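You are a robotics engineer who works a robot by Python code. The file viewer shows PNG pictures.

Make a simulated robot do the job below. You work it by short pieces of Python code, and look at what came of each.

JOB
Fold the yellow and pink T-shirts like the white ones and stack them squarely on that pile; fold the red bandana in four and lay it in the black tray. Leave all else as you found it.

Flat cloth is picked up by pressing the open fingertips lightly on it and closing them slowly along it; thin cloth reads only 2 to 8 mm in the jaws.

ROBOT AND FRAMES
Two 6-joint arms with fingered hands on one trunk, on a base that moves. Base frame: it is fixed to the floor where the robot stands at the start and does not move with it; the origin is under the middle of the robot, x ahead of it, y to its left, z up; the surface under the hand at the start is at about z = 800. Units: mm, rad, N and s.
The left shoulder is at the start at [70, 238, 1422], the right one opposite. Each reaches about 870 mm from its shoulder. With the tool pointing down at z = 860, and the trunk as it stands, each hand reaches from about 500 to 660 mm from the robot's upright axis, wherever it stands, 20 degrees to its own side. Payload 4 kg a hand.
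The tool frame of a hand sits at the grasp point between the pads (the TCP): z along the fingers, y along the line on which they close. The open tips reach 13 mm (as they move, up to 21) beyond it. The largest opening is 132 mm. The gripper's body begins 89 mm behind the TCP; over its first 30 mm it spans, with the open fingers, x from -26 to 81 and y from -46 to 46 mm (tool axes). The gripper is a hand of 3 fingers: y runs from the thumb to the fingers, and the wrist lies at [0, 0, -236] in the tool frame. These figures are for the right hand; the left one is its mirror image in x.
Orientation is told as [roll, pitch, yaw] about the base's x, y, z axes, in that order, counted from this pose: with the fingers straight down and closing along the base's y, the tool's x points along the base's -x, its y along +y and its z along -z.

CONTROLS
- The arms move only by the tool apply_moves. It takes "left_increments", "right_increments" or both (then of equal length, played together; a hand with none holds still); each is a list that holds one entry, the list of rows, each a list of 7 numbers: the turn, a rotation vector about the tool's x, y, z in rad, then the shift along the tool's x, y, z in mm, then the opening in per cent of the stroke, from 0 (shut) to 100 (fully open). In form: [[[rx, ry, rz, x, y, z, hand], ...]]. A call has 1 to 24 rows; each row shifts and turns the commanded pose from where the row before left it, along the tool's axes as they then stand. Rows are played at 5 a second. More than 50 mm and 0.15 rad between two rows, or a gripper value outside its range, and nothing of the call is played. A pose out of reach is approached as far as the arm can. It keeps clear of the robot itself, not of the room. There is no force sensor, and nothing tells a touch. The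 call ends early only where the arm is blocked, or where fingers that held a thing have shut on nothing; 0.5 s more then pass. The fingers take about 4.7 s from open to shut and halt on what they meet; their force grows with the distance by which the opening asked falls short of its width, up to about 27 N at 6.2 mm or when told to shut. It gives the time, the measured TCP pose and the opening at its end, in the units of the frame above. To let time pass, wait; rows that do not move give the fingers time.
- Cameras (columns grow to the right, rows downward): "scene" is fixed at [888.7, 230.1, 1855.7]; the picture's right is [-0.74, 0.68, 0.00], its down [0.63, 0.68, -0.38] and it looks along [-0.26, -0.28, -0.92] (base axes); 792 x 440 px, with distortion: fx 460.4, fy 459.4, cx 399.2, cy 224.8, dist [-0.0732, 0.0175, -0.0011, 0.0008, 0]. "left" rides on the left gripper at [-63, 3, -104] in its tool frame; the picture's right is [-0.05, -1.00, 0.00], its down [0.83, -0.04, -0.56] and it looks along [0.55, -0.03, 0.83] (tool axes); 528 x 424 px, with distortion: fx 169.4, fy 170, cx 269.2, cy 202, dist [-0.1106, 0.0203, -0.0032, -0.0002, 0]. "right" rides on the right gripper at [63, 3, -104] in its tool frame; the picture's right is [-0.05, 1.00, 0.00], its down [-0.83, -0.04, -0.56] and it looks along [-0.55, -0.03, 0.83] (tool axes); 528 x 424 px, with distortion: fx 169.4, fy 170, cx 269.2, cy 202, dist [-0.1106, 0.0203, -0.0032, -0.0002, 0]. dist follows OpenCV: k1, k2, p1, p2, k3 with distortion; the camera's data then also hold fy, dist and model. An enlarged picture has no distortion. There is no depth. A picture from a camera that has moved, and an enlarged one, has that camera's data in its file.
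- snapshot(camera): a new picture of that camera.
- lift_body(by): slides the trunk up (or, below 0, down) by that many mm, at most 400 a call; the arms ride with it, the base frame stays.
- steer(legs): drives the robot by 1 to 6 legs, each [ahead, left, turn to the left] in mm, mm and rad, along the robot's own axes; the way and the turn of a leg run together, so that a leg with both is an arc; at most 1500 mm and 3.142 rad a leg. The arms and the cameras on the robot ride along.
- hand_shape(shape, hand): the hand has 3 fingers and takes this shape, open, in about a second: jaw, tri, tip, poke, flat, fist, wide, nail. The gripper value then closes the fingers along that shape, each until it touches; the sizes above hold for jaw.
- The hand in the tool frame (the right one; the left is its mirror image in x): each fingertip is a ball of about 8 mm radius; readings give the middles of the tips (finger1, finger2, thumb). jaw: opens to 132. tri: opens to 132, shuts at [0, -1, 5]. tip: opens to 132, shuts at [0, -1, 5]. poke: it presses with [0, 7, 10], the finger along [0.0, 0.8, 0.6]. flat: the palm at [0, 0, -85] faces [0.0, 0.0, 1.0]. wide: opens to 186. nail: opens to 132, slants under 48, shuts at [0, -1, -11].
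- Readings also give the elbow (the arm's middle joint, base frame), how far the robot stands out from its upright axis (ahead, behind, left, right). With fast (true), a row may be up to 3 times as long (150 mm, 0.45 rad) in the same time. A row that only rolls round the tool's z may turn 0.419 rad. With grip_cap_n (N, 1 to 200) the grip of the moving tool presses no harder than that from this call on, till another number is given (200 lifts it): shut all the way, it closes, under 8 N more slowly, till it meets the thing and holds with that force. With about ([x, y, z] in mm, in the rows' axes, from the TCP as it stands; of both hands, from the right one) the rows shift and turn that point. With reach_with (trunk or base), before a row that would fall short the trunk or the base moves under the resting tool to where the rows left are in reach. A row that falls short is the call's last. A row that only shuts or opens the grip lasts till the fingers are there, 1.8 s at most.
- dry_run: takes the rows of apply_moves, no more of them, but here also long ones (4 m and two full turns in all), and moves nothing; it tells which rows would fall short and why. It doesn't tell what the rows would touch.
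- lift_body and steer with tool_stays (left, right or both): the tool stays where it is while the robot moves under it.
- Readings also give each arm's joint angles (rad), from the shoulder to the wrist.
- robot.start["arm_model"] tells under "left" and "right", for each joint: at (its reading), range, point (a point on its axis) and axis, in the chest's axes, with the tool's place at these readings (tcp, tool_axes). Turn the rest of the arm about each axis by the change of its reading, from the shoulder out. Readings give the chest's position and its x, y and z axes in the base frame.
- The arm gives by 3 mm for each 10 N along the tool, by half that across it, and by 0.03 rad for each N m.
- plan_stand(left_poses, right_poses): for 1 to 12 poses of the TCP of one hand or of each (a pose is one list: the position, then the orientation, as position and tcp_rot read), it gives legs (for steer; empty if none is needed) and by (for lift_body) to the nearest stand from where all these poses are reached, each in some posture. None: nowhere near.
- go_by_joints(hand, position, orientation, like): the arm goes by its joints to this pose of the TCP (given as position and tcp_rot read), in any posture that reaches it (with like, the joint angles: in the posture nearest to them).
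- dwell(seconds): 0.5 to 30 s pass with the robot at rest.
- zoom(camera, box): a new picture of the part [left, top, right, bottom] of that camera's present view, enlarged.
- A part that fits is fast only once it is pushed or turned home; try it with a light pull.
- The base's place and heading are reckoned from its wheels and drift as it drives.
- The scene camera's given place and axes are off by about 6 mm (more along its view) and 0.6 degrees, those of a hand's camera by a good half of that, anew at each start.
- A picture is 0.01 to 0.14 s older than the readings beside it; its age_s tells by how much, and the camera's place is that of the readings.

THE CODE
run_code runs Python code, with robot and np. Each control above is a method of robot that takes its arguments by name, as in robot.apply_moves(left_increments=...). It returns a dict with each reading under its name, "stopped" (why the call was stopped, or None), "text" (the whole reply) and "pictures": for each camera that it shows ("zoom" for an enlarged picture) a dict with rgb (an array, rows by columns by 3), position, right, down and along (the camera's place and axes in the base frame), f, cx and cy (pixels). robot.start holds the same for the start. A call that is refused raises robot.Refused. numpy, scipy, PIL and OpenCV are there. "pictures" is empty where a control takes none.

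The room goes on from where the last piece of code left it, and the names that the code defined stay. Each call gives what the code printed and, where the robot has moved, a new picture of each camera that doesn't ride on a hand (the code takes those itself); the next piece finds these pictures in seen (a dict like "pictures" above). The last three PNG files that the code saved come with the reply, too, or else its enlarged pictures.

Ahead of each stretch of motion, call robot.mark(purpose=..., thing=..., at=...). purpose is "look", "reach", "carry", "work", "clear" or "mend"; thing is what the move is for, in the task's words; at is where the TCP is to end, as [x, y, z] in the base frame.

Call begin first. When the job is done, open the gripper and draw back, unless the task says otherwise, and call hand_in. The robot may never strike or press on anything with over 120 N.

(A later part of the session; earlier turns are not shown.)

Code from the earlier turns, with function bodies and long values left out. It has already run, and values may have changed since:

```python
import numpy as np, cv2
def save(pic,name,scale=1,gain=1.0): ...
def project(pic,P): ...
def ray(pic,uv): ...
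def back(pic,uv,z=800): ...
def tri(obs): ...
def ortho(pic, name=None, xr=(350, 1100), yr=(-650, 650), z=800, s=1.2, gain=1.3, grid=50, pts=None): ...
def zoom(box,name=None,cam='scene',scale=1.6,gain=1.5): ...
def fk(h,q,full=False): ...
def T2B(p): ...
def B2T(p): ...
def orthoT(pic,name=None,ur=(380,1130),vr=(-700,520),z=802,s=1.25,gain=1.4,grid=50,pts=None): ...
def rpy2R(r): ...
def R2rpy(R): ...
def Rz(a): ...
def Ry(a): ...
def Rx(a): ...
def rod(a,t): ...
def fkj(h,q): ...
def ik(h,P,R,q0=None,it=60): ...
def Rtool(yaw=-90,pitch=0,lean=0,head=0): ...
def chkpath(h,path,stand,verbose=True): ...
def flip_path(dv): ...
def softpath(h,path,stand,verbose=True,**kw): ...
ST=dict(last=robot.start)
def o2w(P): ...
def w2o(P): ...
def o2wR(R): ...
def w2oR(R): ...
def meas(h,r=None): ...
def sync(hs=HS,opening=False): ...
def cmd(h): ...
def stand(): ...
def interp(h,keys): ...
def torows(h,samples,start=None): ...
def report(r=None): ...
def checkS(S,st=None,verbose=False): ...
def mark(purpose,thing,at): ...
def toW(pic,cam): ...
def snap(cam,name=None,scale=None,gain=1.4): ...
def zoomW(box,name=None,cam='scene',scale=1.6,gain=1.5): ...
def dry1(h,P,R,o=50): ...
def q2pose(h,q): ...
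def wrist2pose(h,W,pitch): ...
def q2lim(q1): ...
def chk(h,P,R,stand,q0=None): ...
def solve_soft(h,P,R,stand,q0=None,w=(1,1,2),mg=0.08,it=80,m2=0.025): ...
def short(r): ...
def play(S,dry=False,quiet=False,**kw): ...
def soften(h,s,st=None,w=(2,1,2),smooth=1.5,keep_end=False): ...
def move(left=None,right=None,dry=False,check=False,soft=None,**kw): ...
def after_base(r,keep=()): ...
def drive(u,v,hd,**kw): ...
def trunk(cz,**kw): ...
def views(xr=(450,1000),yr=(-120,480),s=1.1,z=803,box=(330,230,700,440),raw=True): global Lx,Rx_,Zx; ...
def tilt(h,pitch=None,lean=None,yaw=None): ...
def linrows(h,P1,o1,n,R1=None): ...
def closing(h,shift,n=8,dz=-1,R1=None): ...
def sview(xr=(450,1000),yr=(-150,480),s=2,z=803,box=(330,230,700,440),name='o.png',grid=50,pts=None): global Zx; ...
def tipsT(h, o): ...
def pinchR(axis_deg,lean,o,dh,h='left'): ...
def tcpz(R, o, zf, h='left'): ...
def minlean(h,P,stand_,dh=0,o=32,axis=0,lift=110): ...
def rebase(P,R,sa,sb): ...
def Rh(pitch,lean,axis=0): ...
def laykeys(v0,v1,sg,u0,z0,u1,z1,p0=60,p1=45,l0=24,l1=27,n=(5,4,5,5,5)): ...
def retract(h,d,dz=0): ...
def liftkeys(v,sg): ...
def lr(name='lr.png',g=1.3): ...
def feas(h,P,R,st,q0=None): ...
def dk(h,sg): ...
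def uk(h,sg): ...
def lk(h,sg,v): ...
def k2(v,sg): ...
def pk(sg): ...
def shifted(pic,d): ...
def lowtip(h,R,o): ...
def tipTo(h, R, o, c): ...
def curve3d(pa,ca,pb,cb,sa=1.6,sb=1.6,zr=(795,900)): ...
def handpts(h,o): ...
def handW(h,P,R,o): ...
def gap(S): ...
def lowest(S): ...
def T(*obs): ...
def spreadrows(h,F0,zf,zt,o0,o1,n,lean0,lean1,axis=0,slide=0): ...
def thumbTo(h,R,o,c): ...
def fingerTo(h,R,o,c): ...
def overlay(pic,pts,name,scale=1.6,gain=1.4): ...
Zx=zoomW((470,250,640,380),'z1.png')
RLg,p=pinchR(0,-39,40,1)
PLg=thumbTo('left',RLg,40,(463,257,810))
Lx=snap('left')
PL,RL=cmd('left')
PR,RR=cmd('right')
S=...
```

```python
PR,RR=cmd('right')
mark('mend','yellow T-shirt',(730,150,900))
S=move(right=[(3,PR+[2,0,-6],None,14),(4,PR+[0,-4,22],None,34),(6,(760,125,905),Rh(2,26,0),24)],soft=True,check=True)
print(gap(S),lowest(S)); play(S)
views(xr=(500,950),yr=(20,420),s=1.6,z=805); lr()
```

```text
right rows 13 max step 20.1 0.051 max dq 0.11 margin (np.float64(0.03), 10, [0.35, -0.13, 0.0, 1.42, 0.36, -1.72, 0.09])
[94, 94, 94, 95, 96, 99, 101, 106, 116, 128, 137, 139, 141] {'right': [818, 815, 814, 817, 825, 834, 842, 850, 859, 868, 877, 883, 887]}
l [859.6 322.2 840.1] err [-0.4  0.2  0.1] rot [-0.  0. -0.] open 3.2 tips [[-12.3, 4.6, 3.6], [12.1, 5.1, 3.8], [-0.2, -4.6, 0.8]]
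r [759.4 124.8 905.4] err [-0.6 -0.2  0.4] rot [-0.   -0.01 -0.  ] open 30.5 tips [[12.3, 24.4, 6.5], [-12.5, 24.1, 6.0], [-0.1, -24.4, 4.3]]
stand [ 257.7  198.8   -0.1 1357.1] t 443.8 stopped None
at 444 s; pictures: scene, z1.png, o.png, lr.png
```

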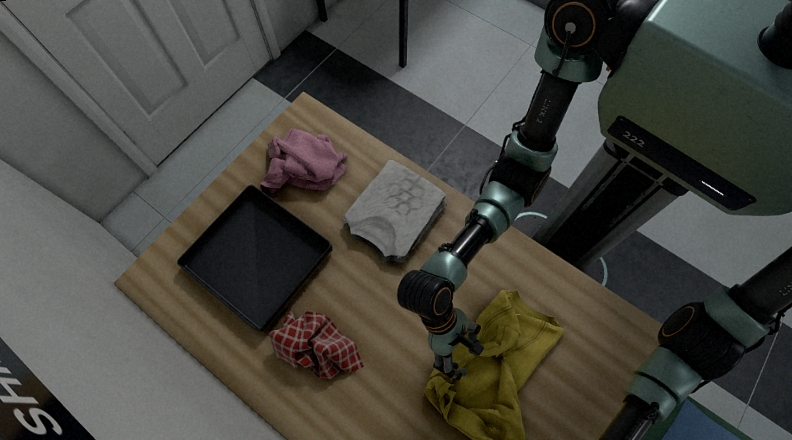

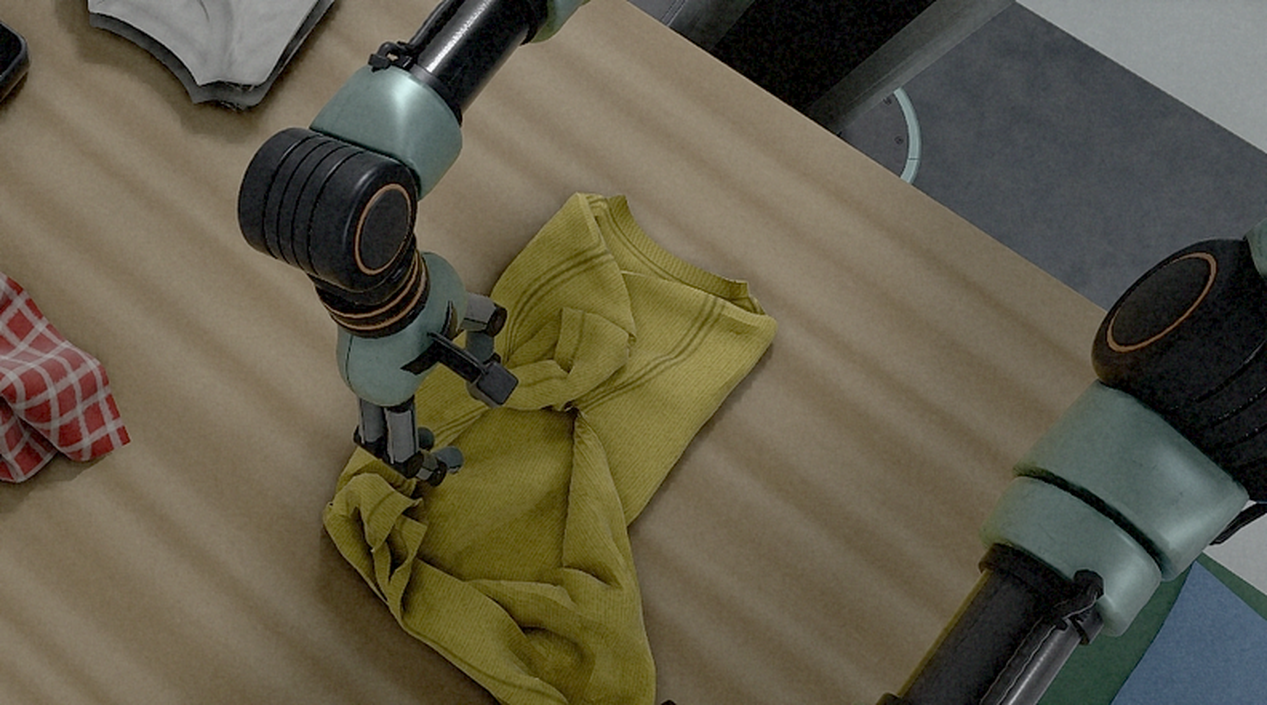

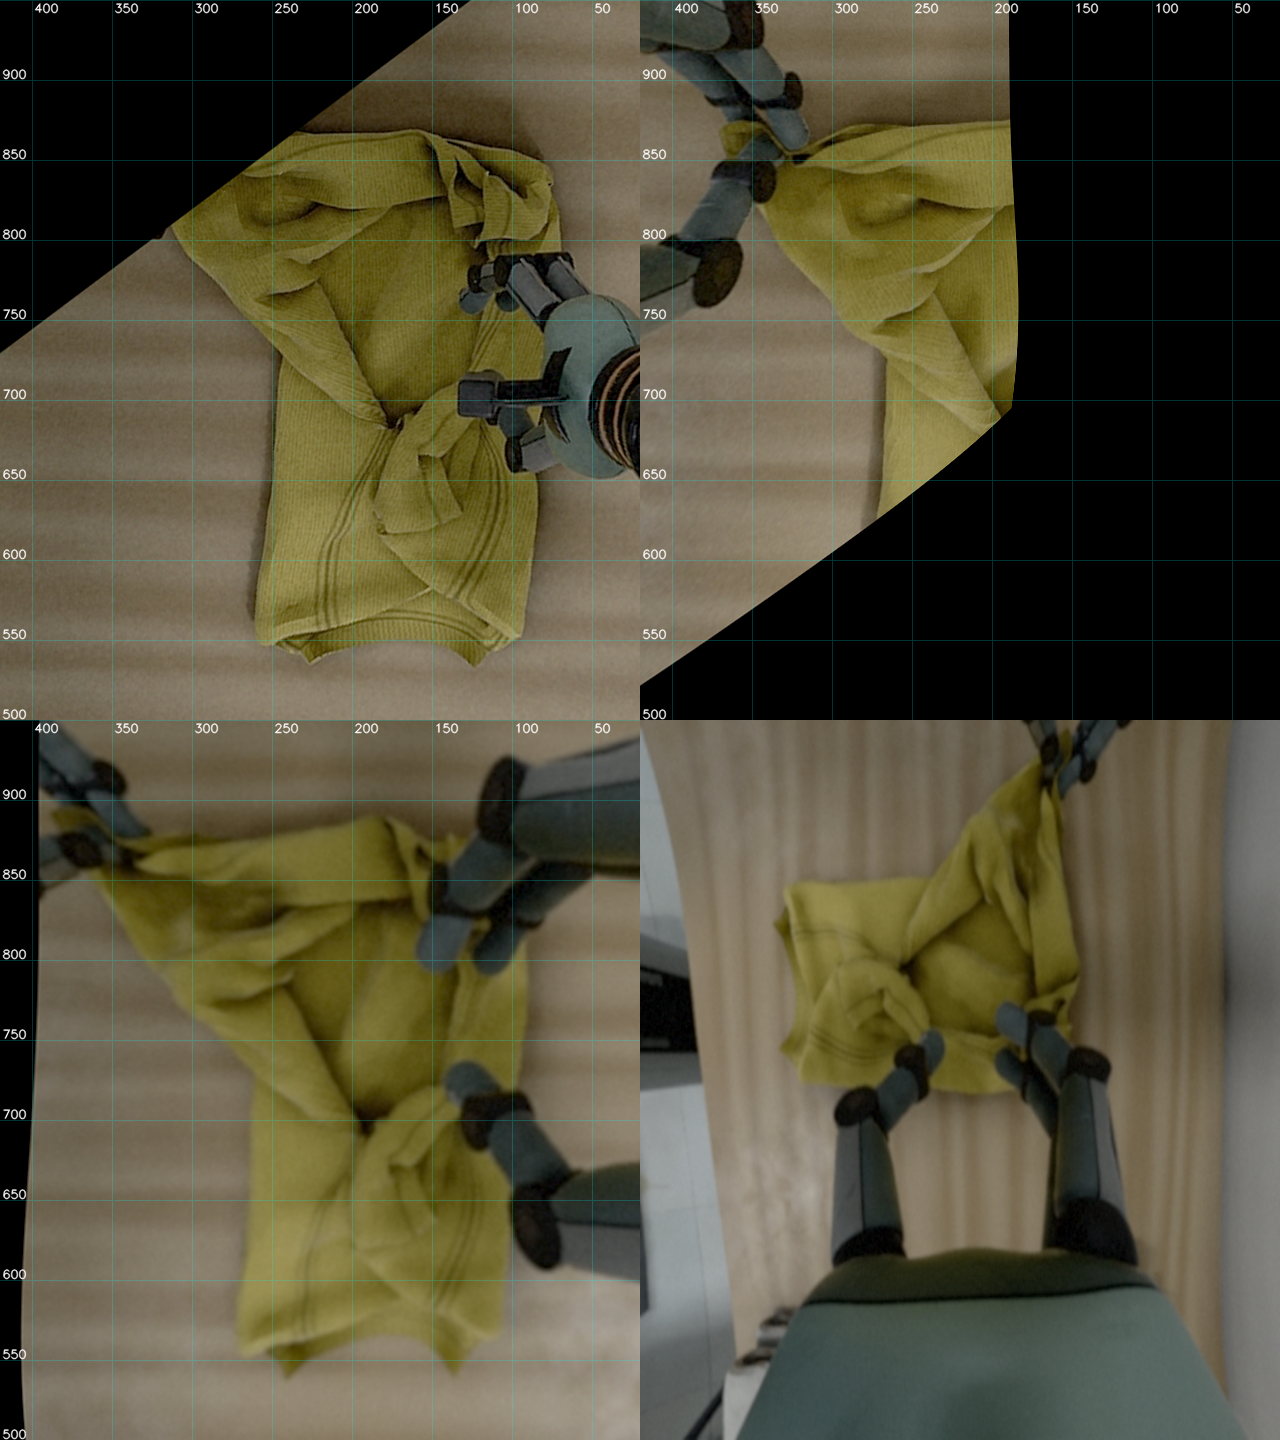

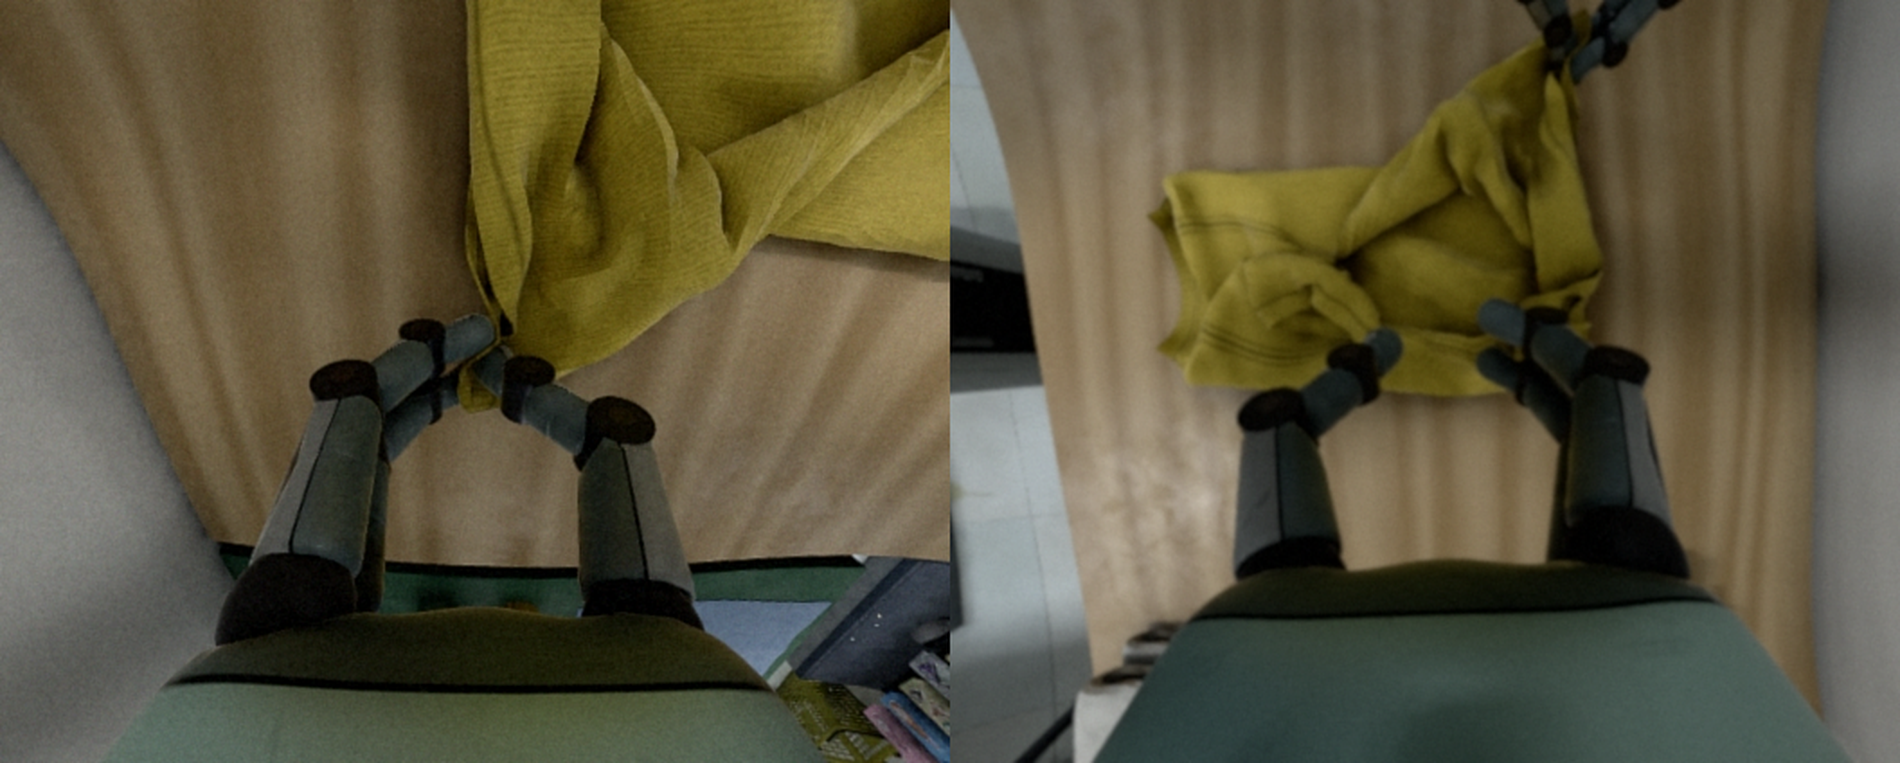

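```python
PL,RL=cmd('left')
RLp,_=pinchR(0,-24,8,0); PLp=fingerTo('left',RLp,8,(868,232,800.5))
RRp,_=pinchR(0,35,16,0,'right'); PRp=thumbTo('right',RRp,16,(724,172,800.5))
print(PLp.round(),(PLp+tipsT('left',8)@RLp.T).round(),PRp.round(),(PRp+tipsT('right',16)@RRp.T).round(),feas('left',PLp,RLp,stand()),feas('right',PRp,RRp,stand()))
mark('mend','yellow T-shirt',PLp)
S=move(left=[(3,PL+[4,6,-16],None,0),(3,PL+[6,8,-15],None,22),(4,PL+[6,2,30],None,24),(7,PLp+[0,6,48],RLp,8/1.32),(4,PLp,RLp,None)],right=[(7,PRp+[0,-6,52],RRp,16/1.32),(5,PRp,RRp,None)],soft=True,check=True)
print(gap(S),lowest(S)); play(S)
views(xr=(500,950),yr=(20,420),s=1.6,z=805); lr()
```

```text
[854. 223. 815.] [[868. 232. 808.]
 [866. 210. 818.]
 [842. 222. 808.]] [740. 170. 815.] [[755. 183. 822.]
 [758. 163. 808.]
 [724. 172. 808.]] False False
left rows 21 max step 19.2 0.086 max dq 0.07 margin (np.float64(0.02), 15, [0.47, -0.16, 0.0, 1.1, 0.39, -1.36, -0.05])
right rows 12 max step 13.0 0.055 max dq 0.06 margin (np.float64(0.03), 3, [0.14, -0.13, 0.0, 1.6, 0.54, -1.58, -0.0])
[141, 141, 140, 140, 140, 141, 142, 149, 153, 153, 149, 139, 125, 110, 96, 85, 80, 76, 72, 68, 66] {'left': [820, 813, 809, 809, 810, 810, 818, 833, 849, 855, 855, 855, 854, 852, 851, 850, 847, 839, 824, 808, 799], 'right': [885, 881, 877, 872, 866, 859, 852, 842, 830, 817, 806, 800]}
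l [853.5 223.5 818.6] err [-0.3  0.4  3.8] rot [-0. -0.  0.] open 7.6 tips [[-12.4, 12.9, 4.9], [12.2, 12.1, 4.7], [0.3, -12.0, 4.1]]
r [739.2 170.3 818.5] err [-0.3  0.4  3.1] rot [0.01 0.   0.  ] open 14.3 tips [[11.8, 16.0, 5.4], [-11.7, 16.5, 5.0], [0.2, -16.3, 3.7]]
stand [ 257.7  198.8   -0.1 1357.3] t 448.5 stopped None
at 449 s; pictures: scene, z1.png, o.png, lr.png
```

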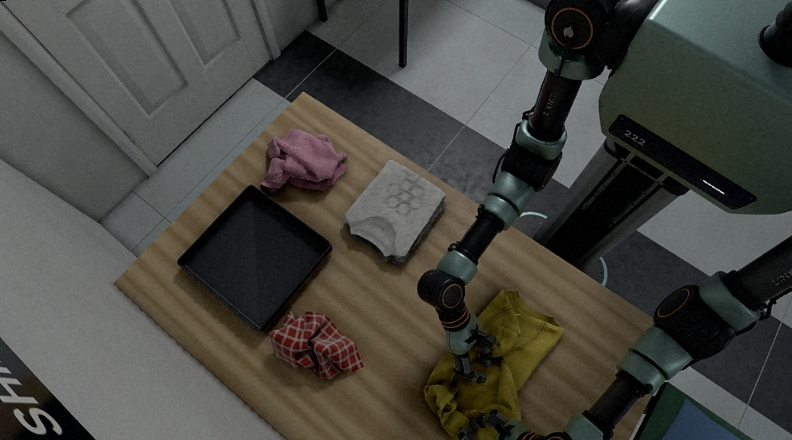

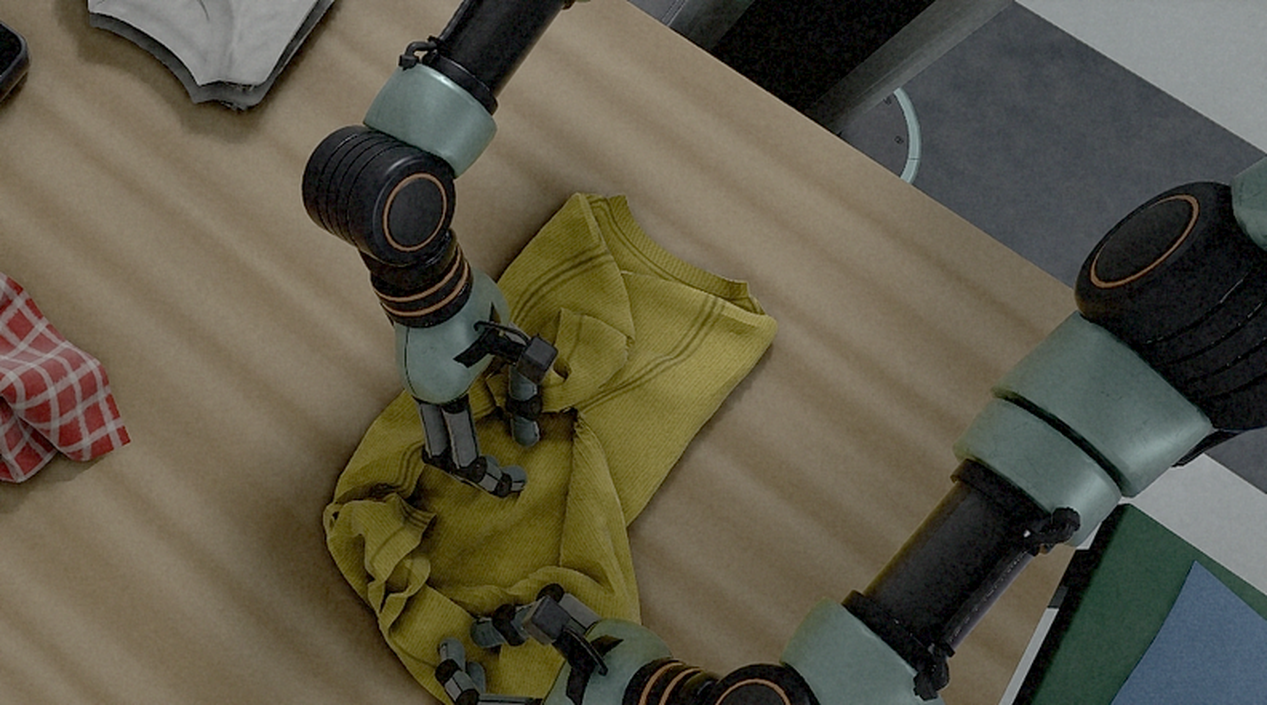

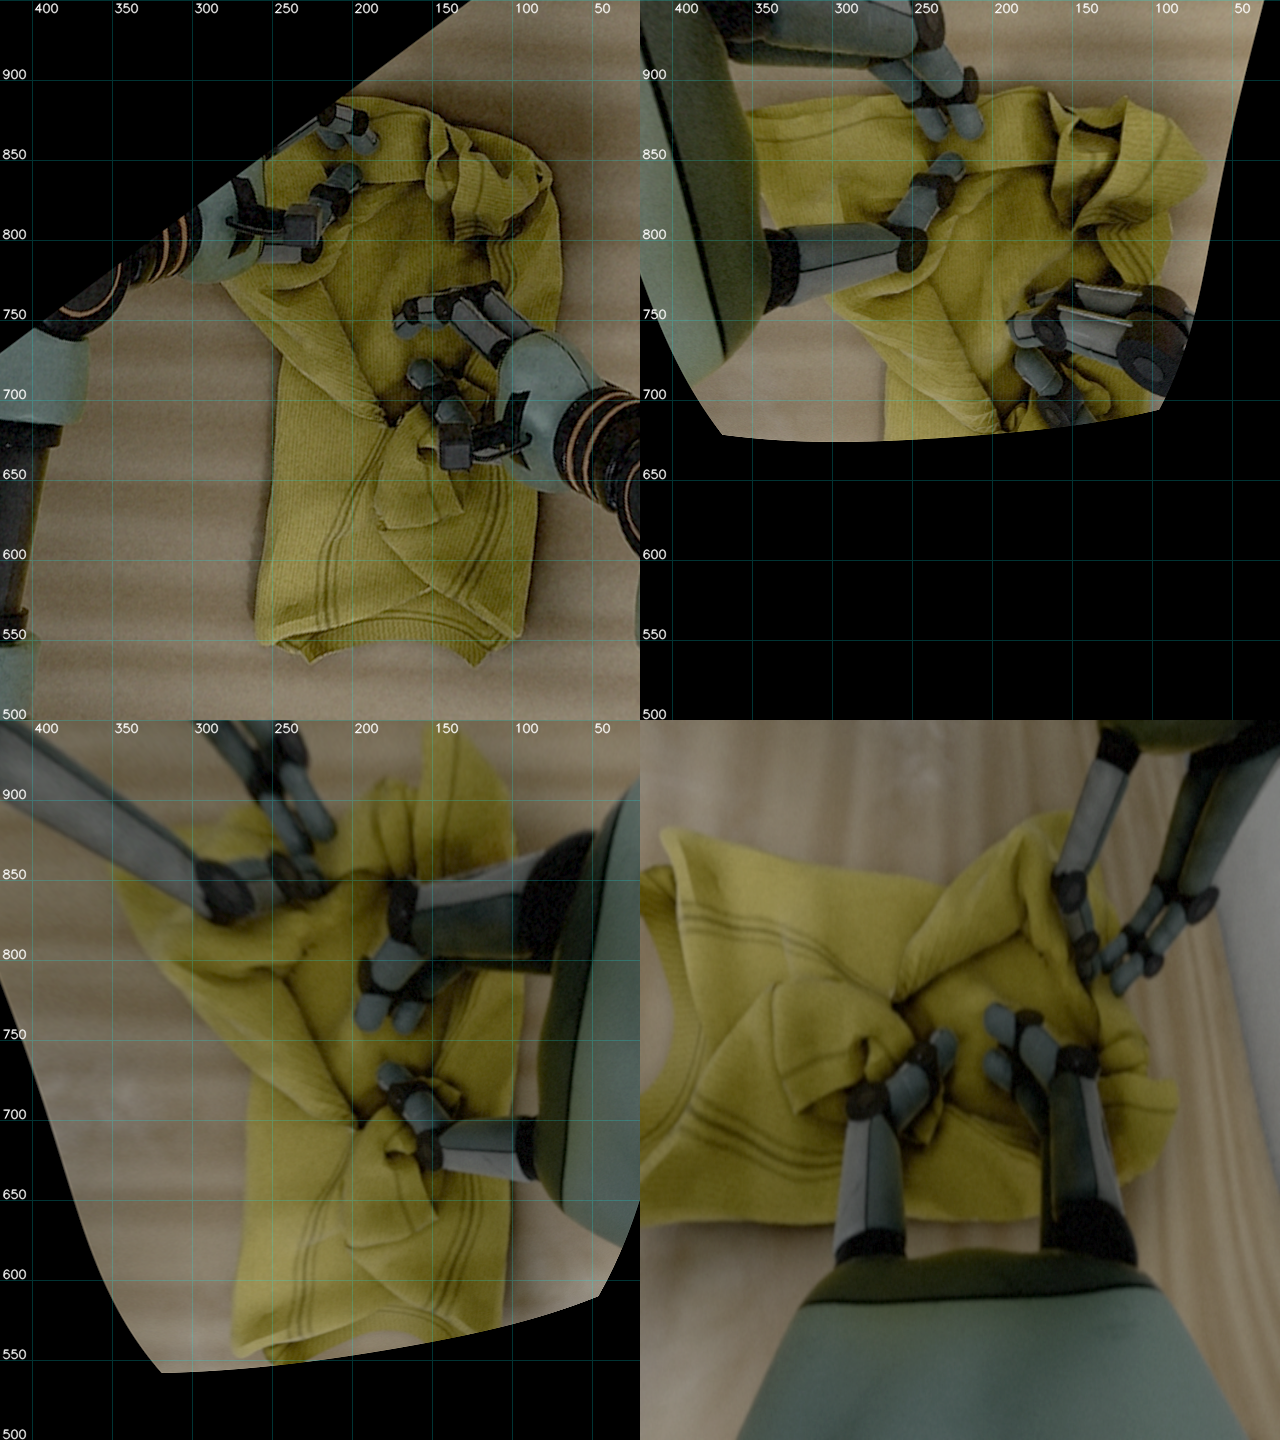

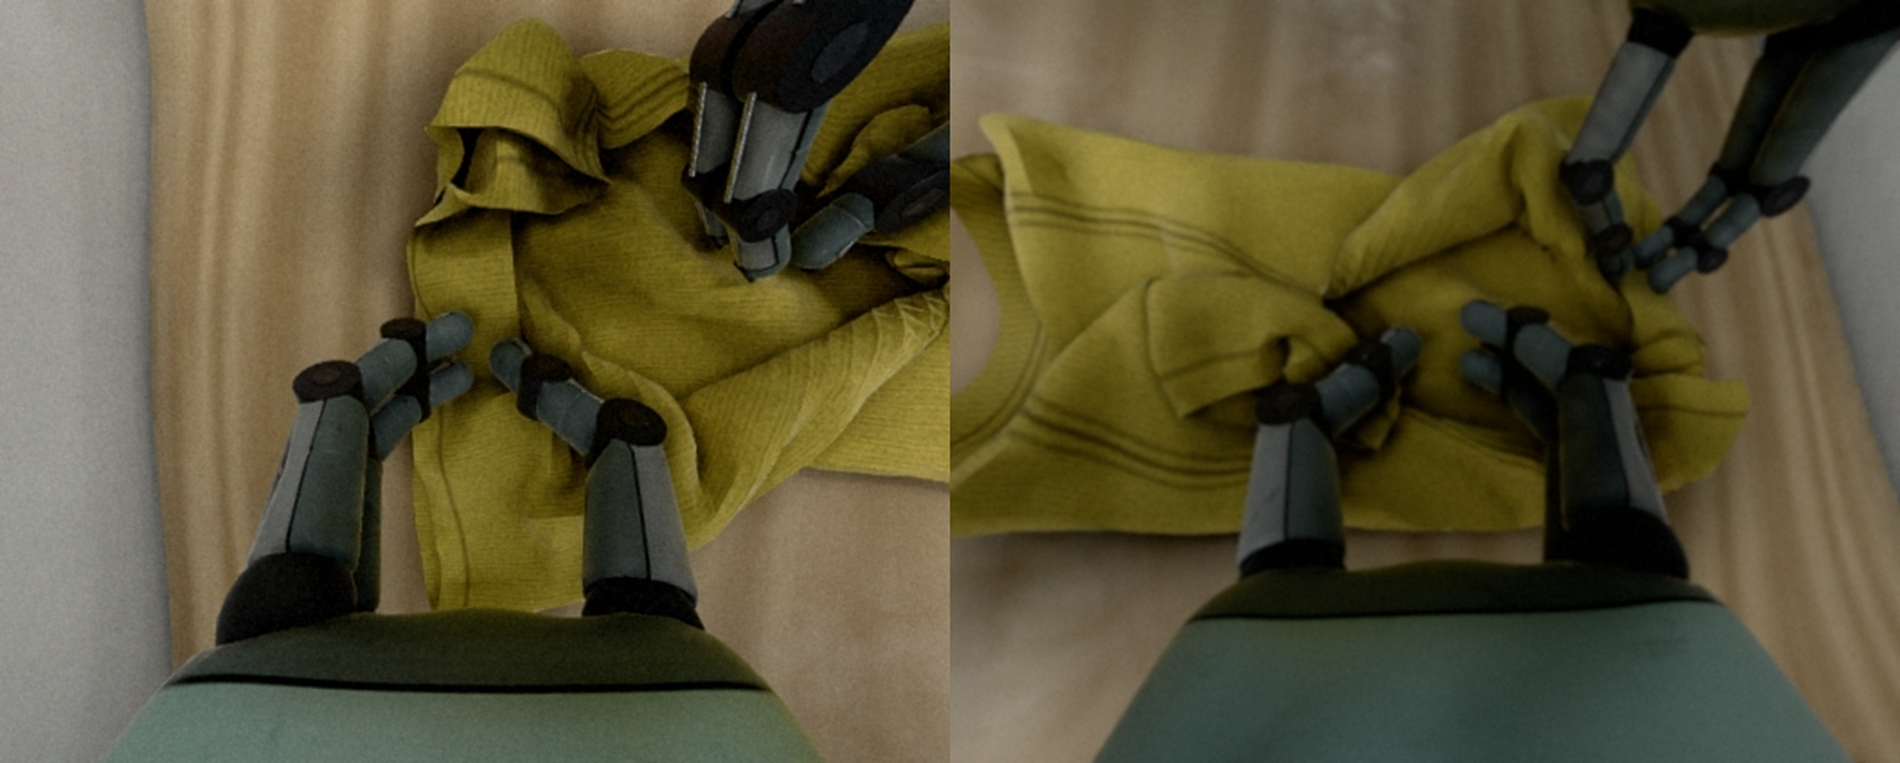

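```python
RLp,_=pinchR(0,-24,8,-5); PLp=fingerTo('left',RLp,8,(867,233,800.5))
RRp,_=pinchR(0,40,16,0,'right'); PRp=thumbTo('right',RRp,16,(654,176,800.8))
mark('mend','yellow T-shirt',PRp)
S=move(left=[(3,PLp,RLp,None),(7,None,None,None)],right=[(10,PRp,RRp,None)],soft=True,check=True)
print(gap(S),lowest(S)); play(S)
views(xr=(420,950),yr=(20,420),s=1.5,z=805); lr()
```

```text
left rows 10 max step 1.3 0.101 max dq 0.1 margin (np.float64(0.03), 0, [0.55, -0.17, 0.0, 0.82, 0.38, -1.21, -0.08])
right rows 10 max step 9.2 0.009 max dq 0.03 margin (np.float64(0.03), 4, [-0.02, -0.13, 0.0, 1.49, 0.68, -1.32, -0.24])
[69, 75, 81, 87, 93, 99, 106, 111, 116, 119] {'left': [800, 800, 801, 801, 801, 801, 801, 801, 801, 801], 'right': [800, 800, 800, 800, 800, 800, 800, 800, 800, 800]}
l [855.6 222.6 818.5] err [ 1.3 -1.5  1.1] rot [-0.   -0.01 -0.  ] open 8.1 tips [[-12.4, 12.9, 4.9], [12.2, 12.1, 4.7], [-0.3, -13.2, 4.2]]
r [670.8 173.9 818.4] err [1.3 0.3 2.6] rot [ 0. -0. -0.] open 15.4 tips [[11.8, 16.0, 5.4], [-11.7, 16.5, 5.0], [-0.1, -16.7, 3.6]]
stand [ 257.7  198.8   -0.1 1357.1] t 451.4 stopped None
at 451 s; pictures: scene, z1.png, o.png, lr.png
```

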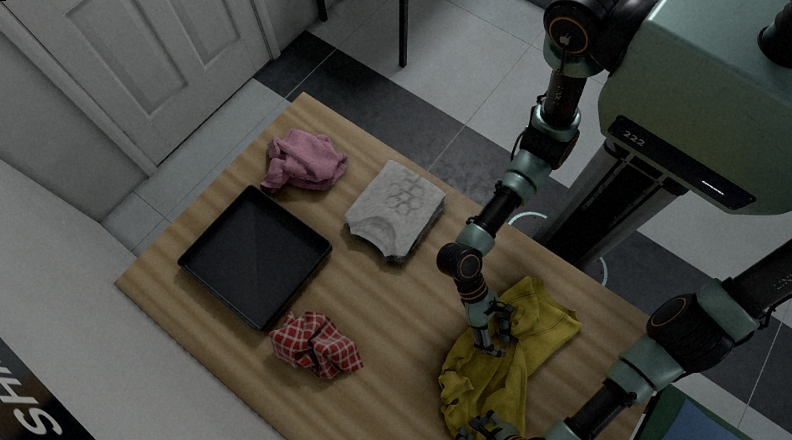

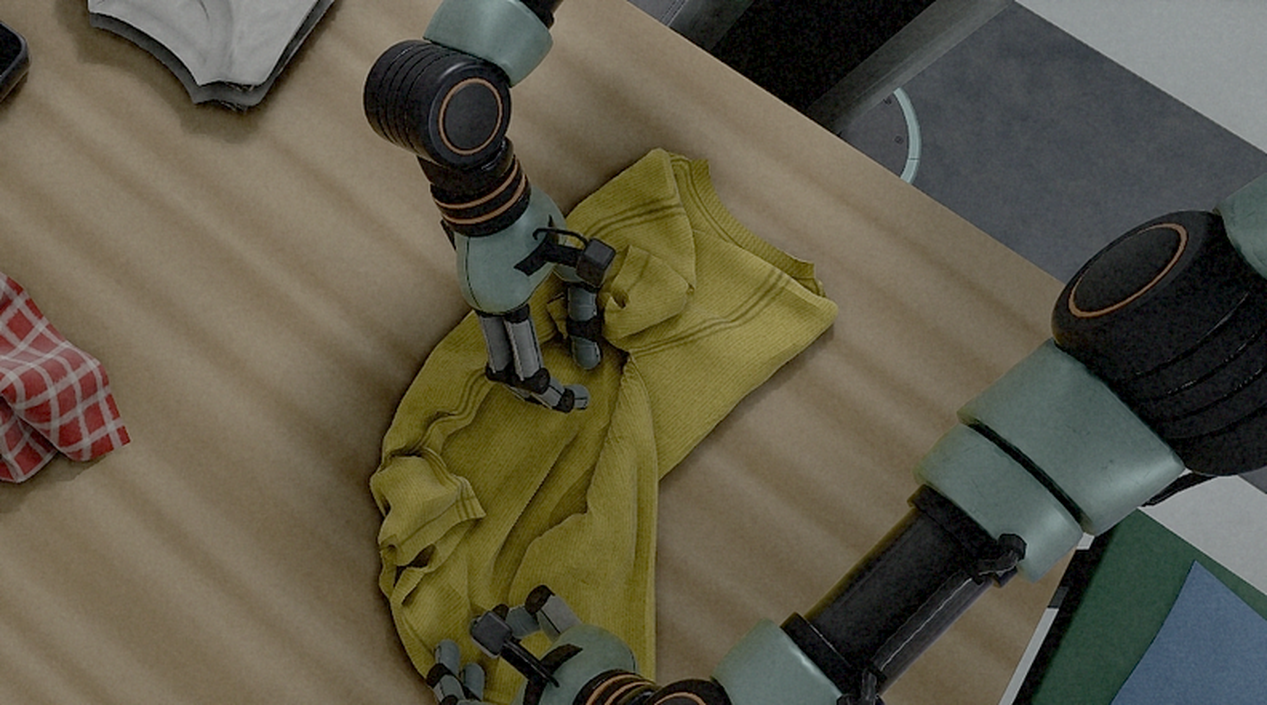

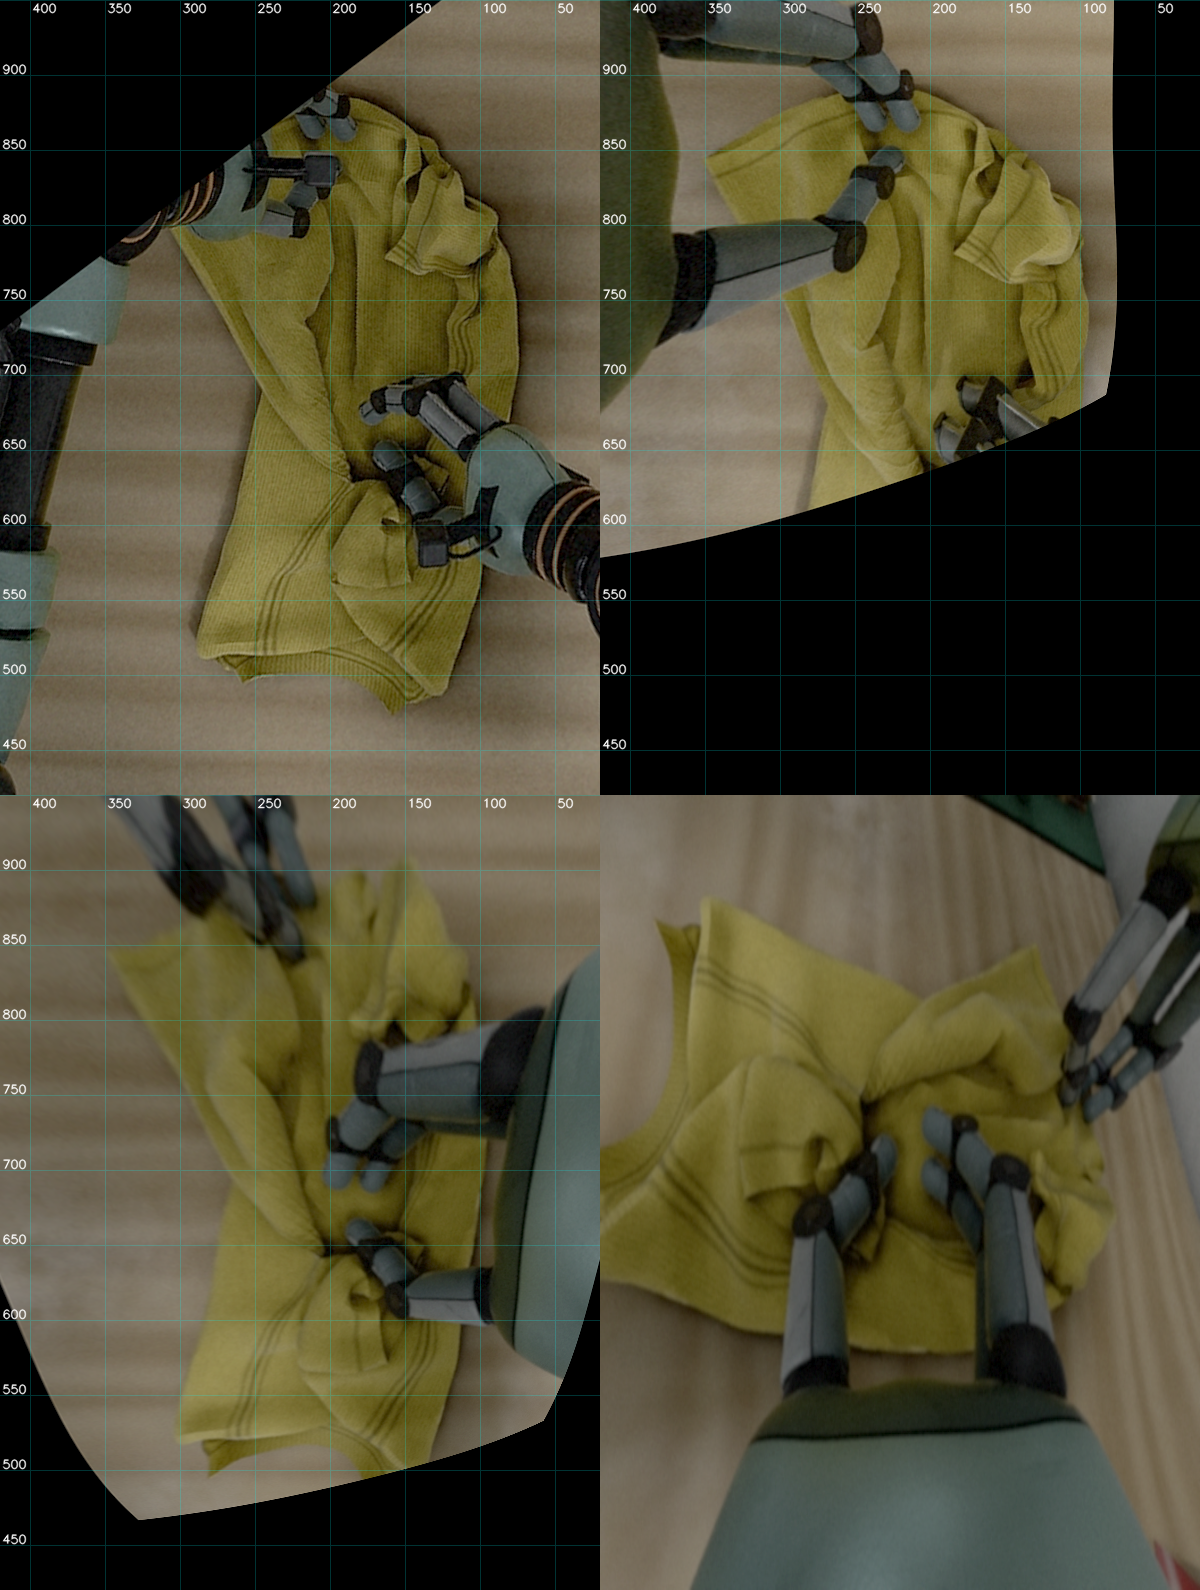

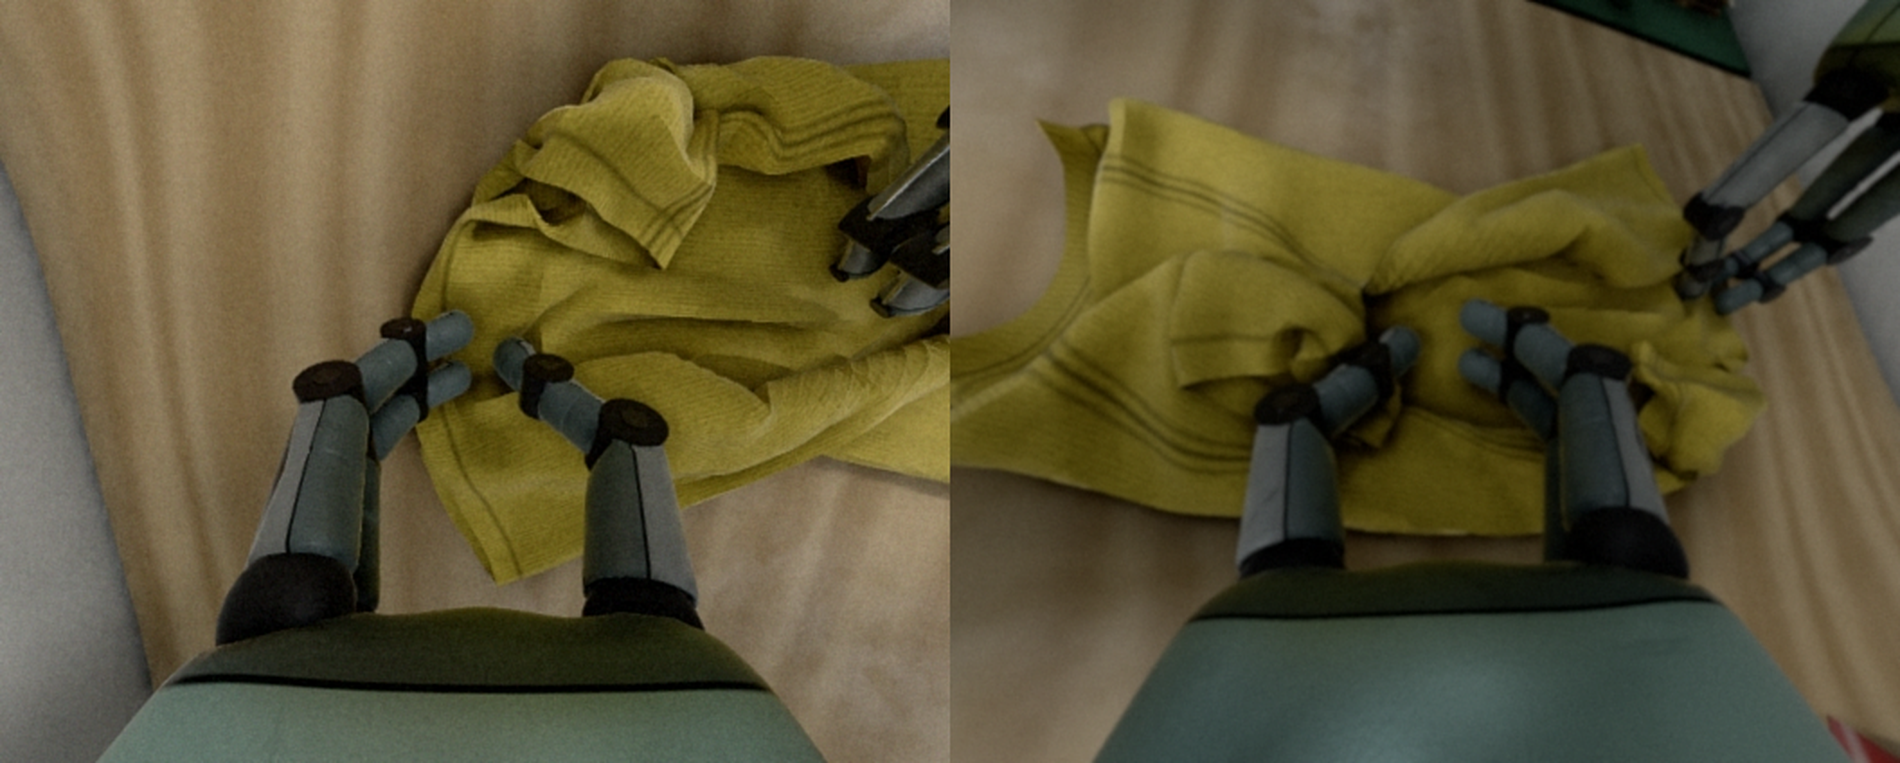

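```python
ZS=zoomW((410,330,530,430),'zs.png','scene'); ZL=zoomW((240,15,500,190),'zl.png','left'); ZSo=shifted(ZS,(5,14,0))
print(tri([(shifted(Zx,(5,14,0)),np.array((485,517))/1.6),(Lx,np.array((665,267))/1.8)]))
```

```text
(array([782.32, 180.85, 804.83]), [array([3. , 0.2]), array([-2.1, -3.5])])
at 451 s; pictures: zs.png, zl.png
```

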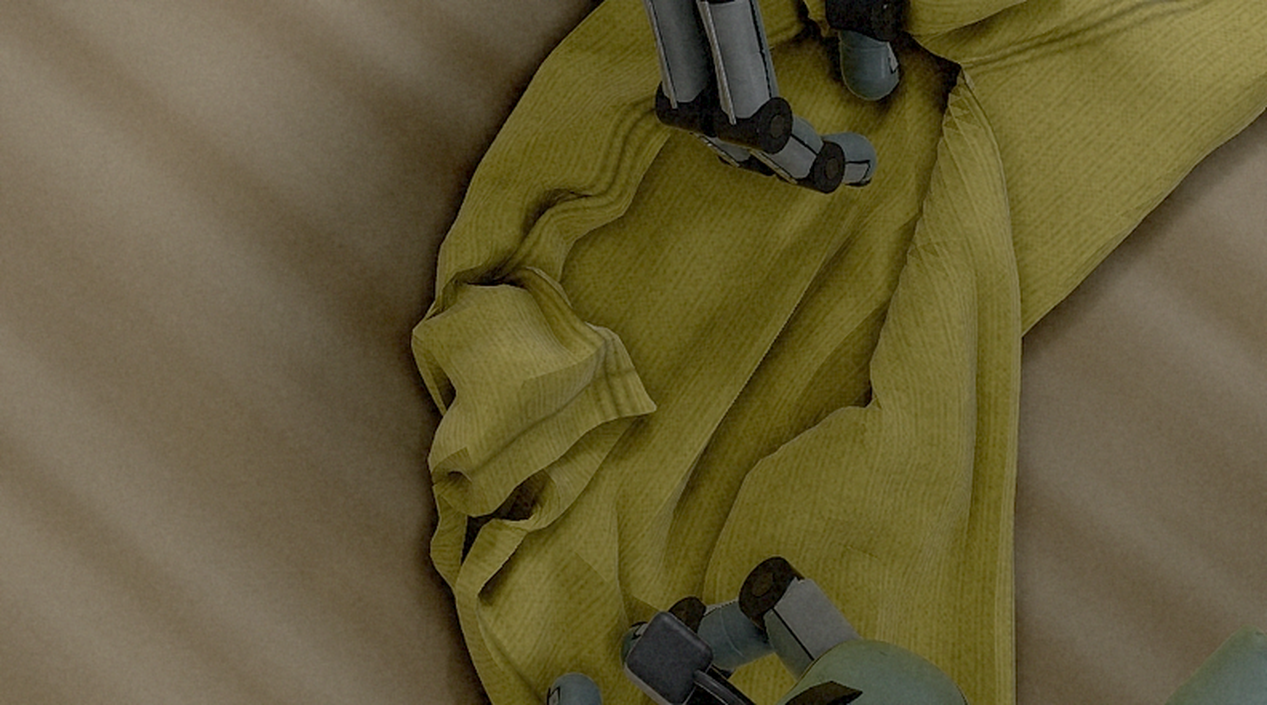

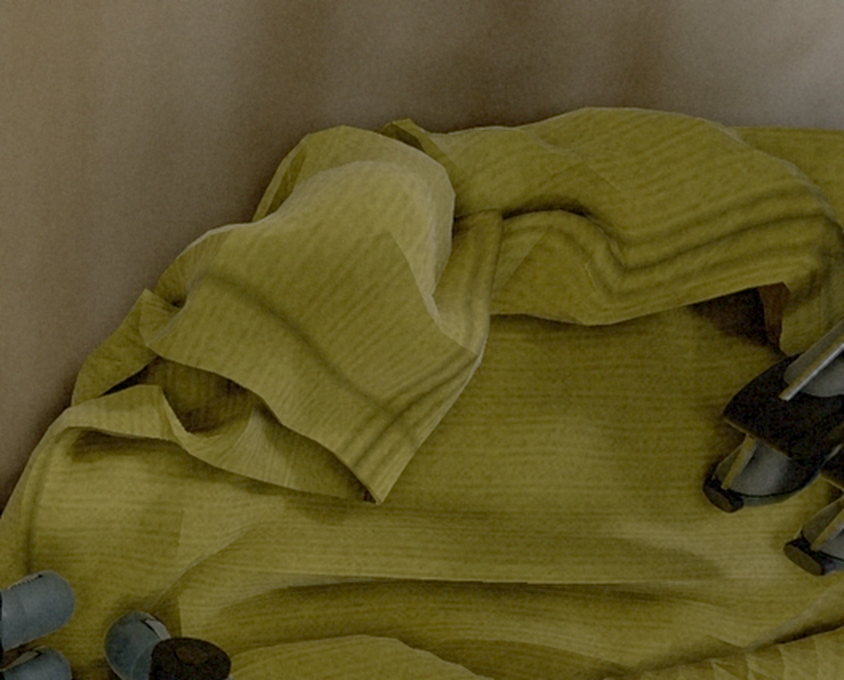

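```python
c=T((ZSo,(655,411)),(ZL,(378,502)))
T((ZSo,(612,330)),(ZL,(482,355)))
T((ZSo,(535,268)),(ZL,(498,212)))
T((ZSo,(470,517)),(ZL,(145,340)))
T((ZSo,(487,520)),(ZL,(160,386)))
T((ZSo,(413,335)),(ZL,(335,127)))
T((ZSo,(432,552)),(ZL,(75,385)))
T((ZSo,(515,378)),(ZL,(388,232)))
```

```text
[781. 181. 800.] [[6.5, 0.4], [-3.7, -6.3]]
[772. 153. 820.] [[3.0, -0.4], [-2.8, -3.0]]
[771. 123. 816.] [[1.9, -0.6], [-2.2, -1.6]]
[846. 148. 809.] [[-0.7, 1.3], [1.9, -0.1]]
[841. 154. 795.] [[0.4, -0.5], [-0.6, -0.0]]
[809. 104. 811.] [[4.2, -3.2], [-7.0, -1.9]]
[862. 148. 780.] [[-2.1, 7.8], [7.5, -2.5]]
[803. 136. 830.] [[4.3, -2.2], [-6.6, -3.4]]
at 451 s; pictures: none, as the robot has not moved
```

```python
def tipsNow(h):
    P,R=meas(h); return P+np.array(ST['last'][h+'_fingertips'])@R.T
print(tipsNow('right').round(1),tipsNow('left').round(1))
overlay(ZSo,list(tipsNow('right'))+list(tipsNow('left')),'a.png'); overlay(ZL,list(tipsNow('right'))+list(tipsNow('left')),'b.png')
```

```text
[[685.  186.  827.2]
 [689.8 169.4 811.2]
 [655.3 176.5 811.5]] [[868.4 209.3 819.8]
 [868.2 231.8 809.9]
 [842.6 220.6 814. ]]
at 451 s; pictures: a.png, b.png
```

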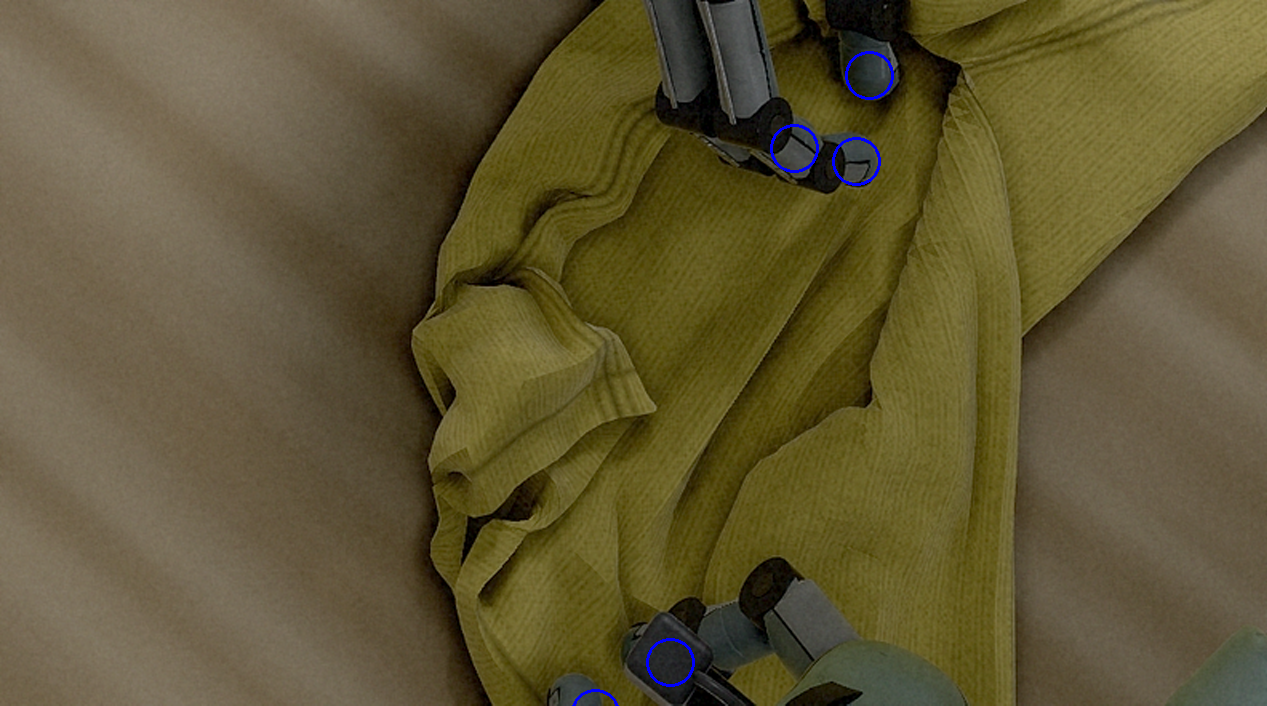

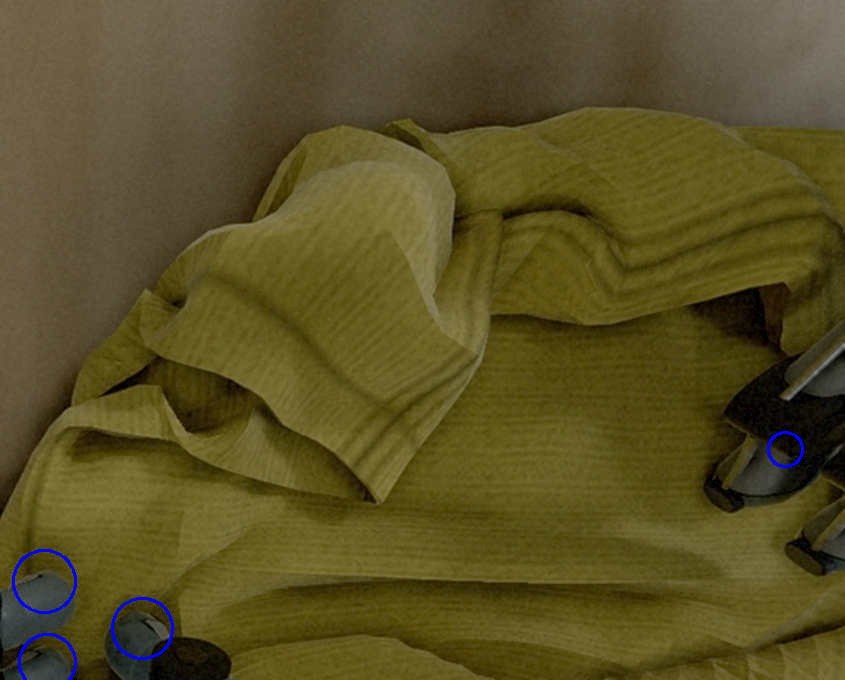

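```python
PR,RR=cmd('right')
RRg,p=pinchR(-6,32,32,9,'right'); PRg=thumbTo('right',RRg,32,(756,160,805)); print(p,PRg,(PRg+tipsT('right',32)@RRg.T).round())
mark('mend','yellow T-shirt hem corner',PRg)
S=move(right=[(4,PR+[6,-3,42],None,16),(7,PRg+[-4,-3,40],RRg,32/1.32)],soft=True,check=True)
print(gap(S),lowest(S)); play(S)
tr=PRg+tipsT('right',32)@RRg.T
ZR=zoomW((160,100,380,280),'zr.png','right'); ZL=zoomW((240,15,500,190),'zl.png','left'); overlay(ZR,tr,'zr.png'); overlay(ZL,tr,'zl.png'); ZS=zoomW((410,330,530,430),'zs.png','scene')
```

```text
19.34719334549859 [777.97 155.77 824.06] [[801. 166. 834.]
 [803. 146. 822.]
 [756. 160. 813.]]
right rows 11 max step 19.6 0.04 max dq 0.04 margin (np.float64(0.03), 9, [0.07, -0.13, 0.0, 1.57, 0.57, -1.32, -0.1])
[118, 117, 116, 114, 109, 98, 86, 74, 67, 64, 61] {'right': [809, 822, 835, 842, 843, 844, 844, 845, 845, 845, 845]}
l [856.  222.7 818.9] err [ 1.7 -1.4  1.5] rot [-0.   -0.01 -0.  ] open 7.6 tips [[-12.4, 12.9, 4.9], [12.2, 12.1, 4.7], [-0.3, -13.2, 4.2]]
r [774.  152.8 863.7] err [ 0.1  0.  -0.4] rot [-0.  0. -0.] open 30.2 tips [[12.2, 24.1, 6.1], [-11.9, 23.4, 6.1], [0.4, -25.5, 4.1]]
stand [ 257.7  198.8   -0.1 1357.1] t 454.2 stopped None
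at 454 s; pictures: scene, zr.png, zl.png, zs.png
```

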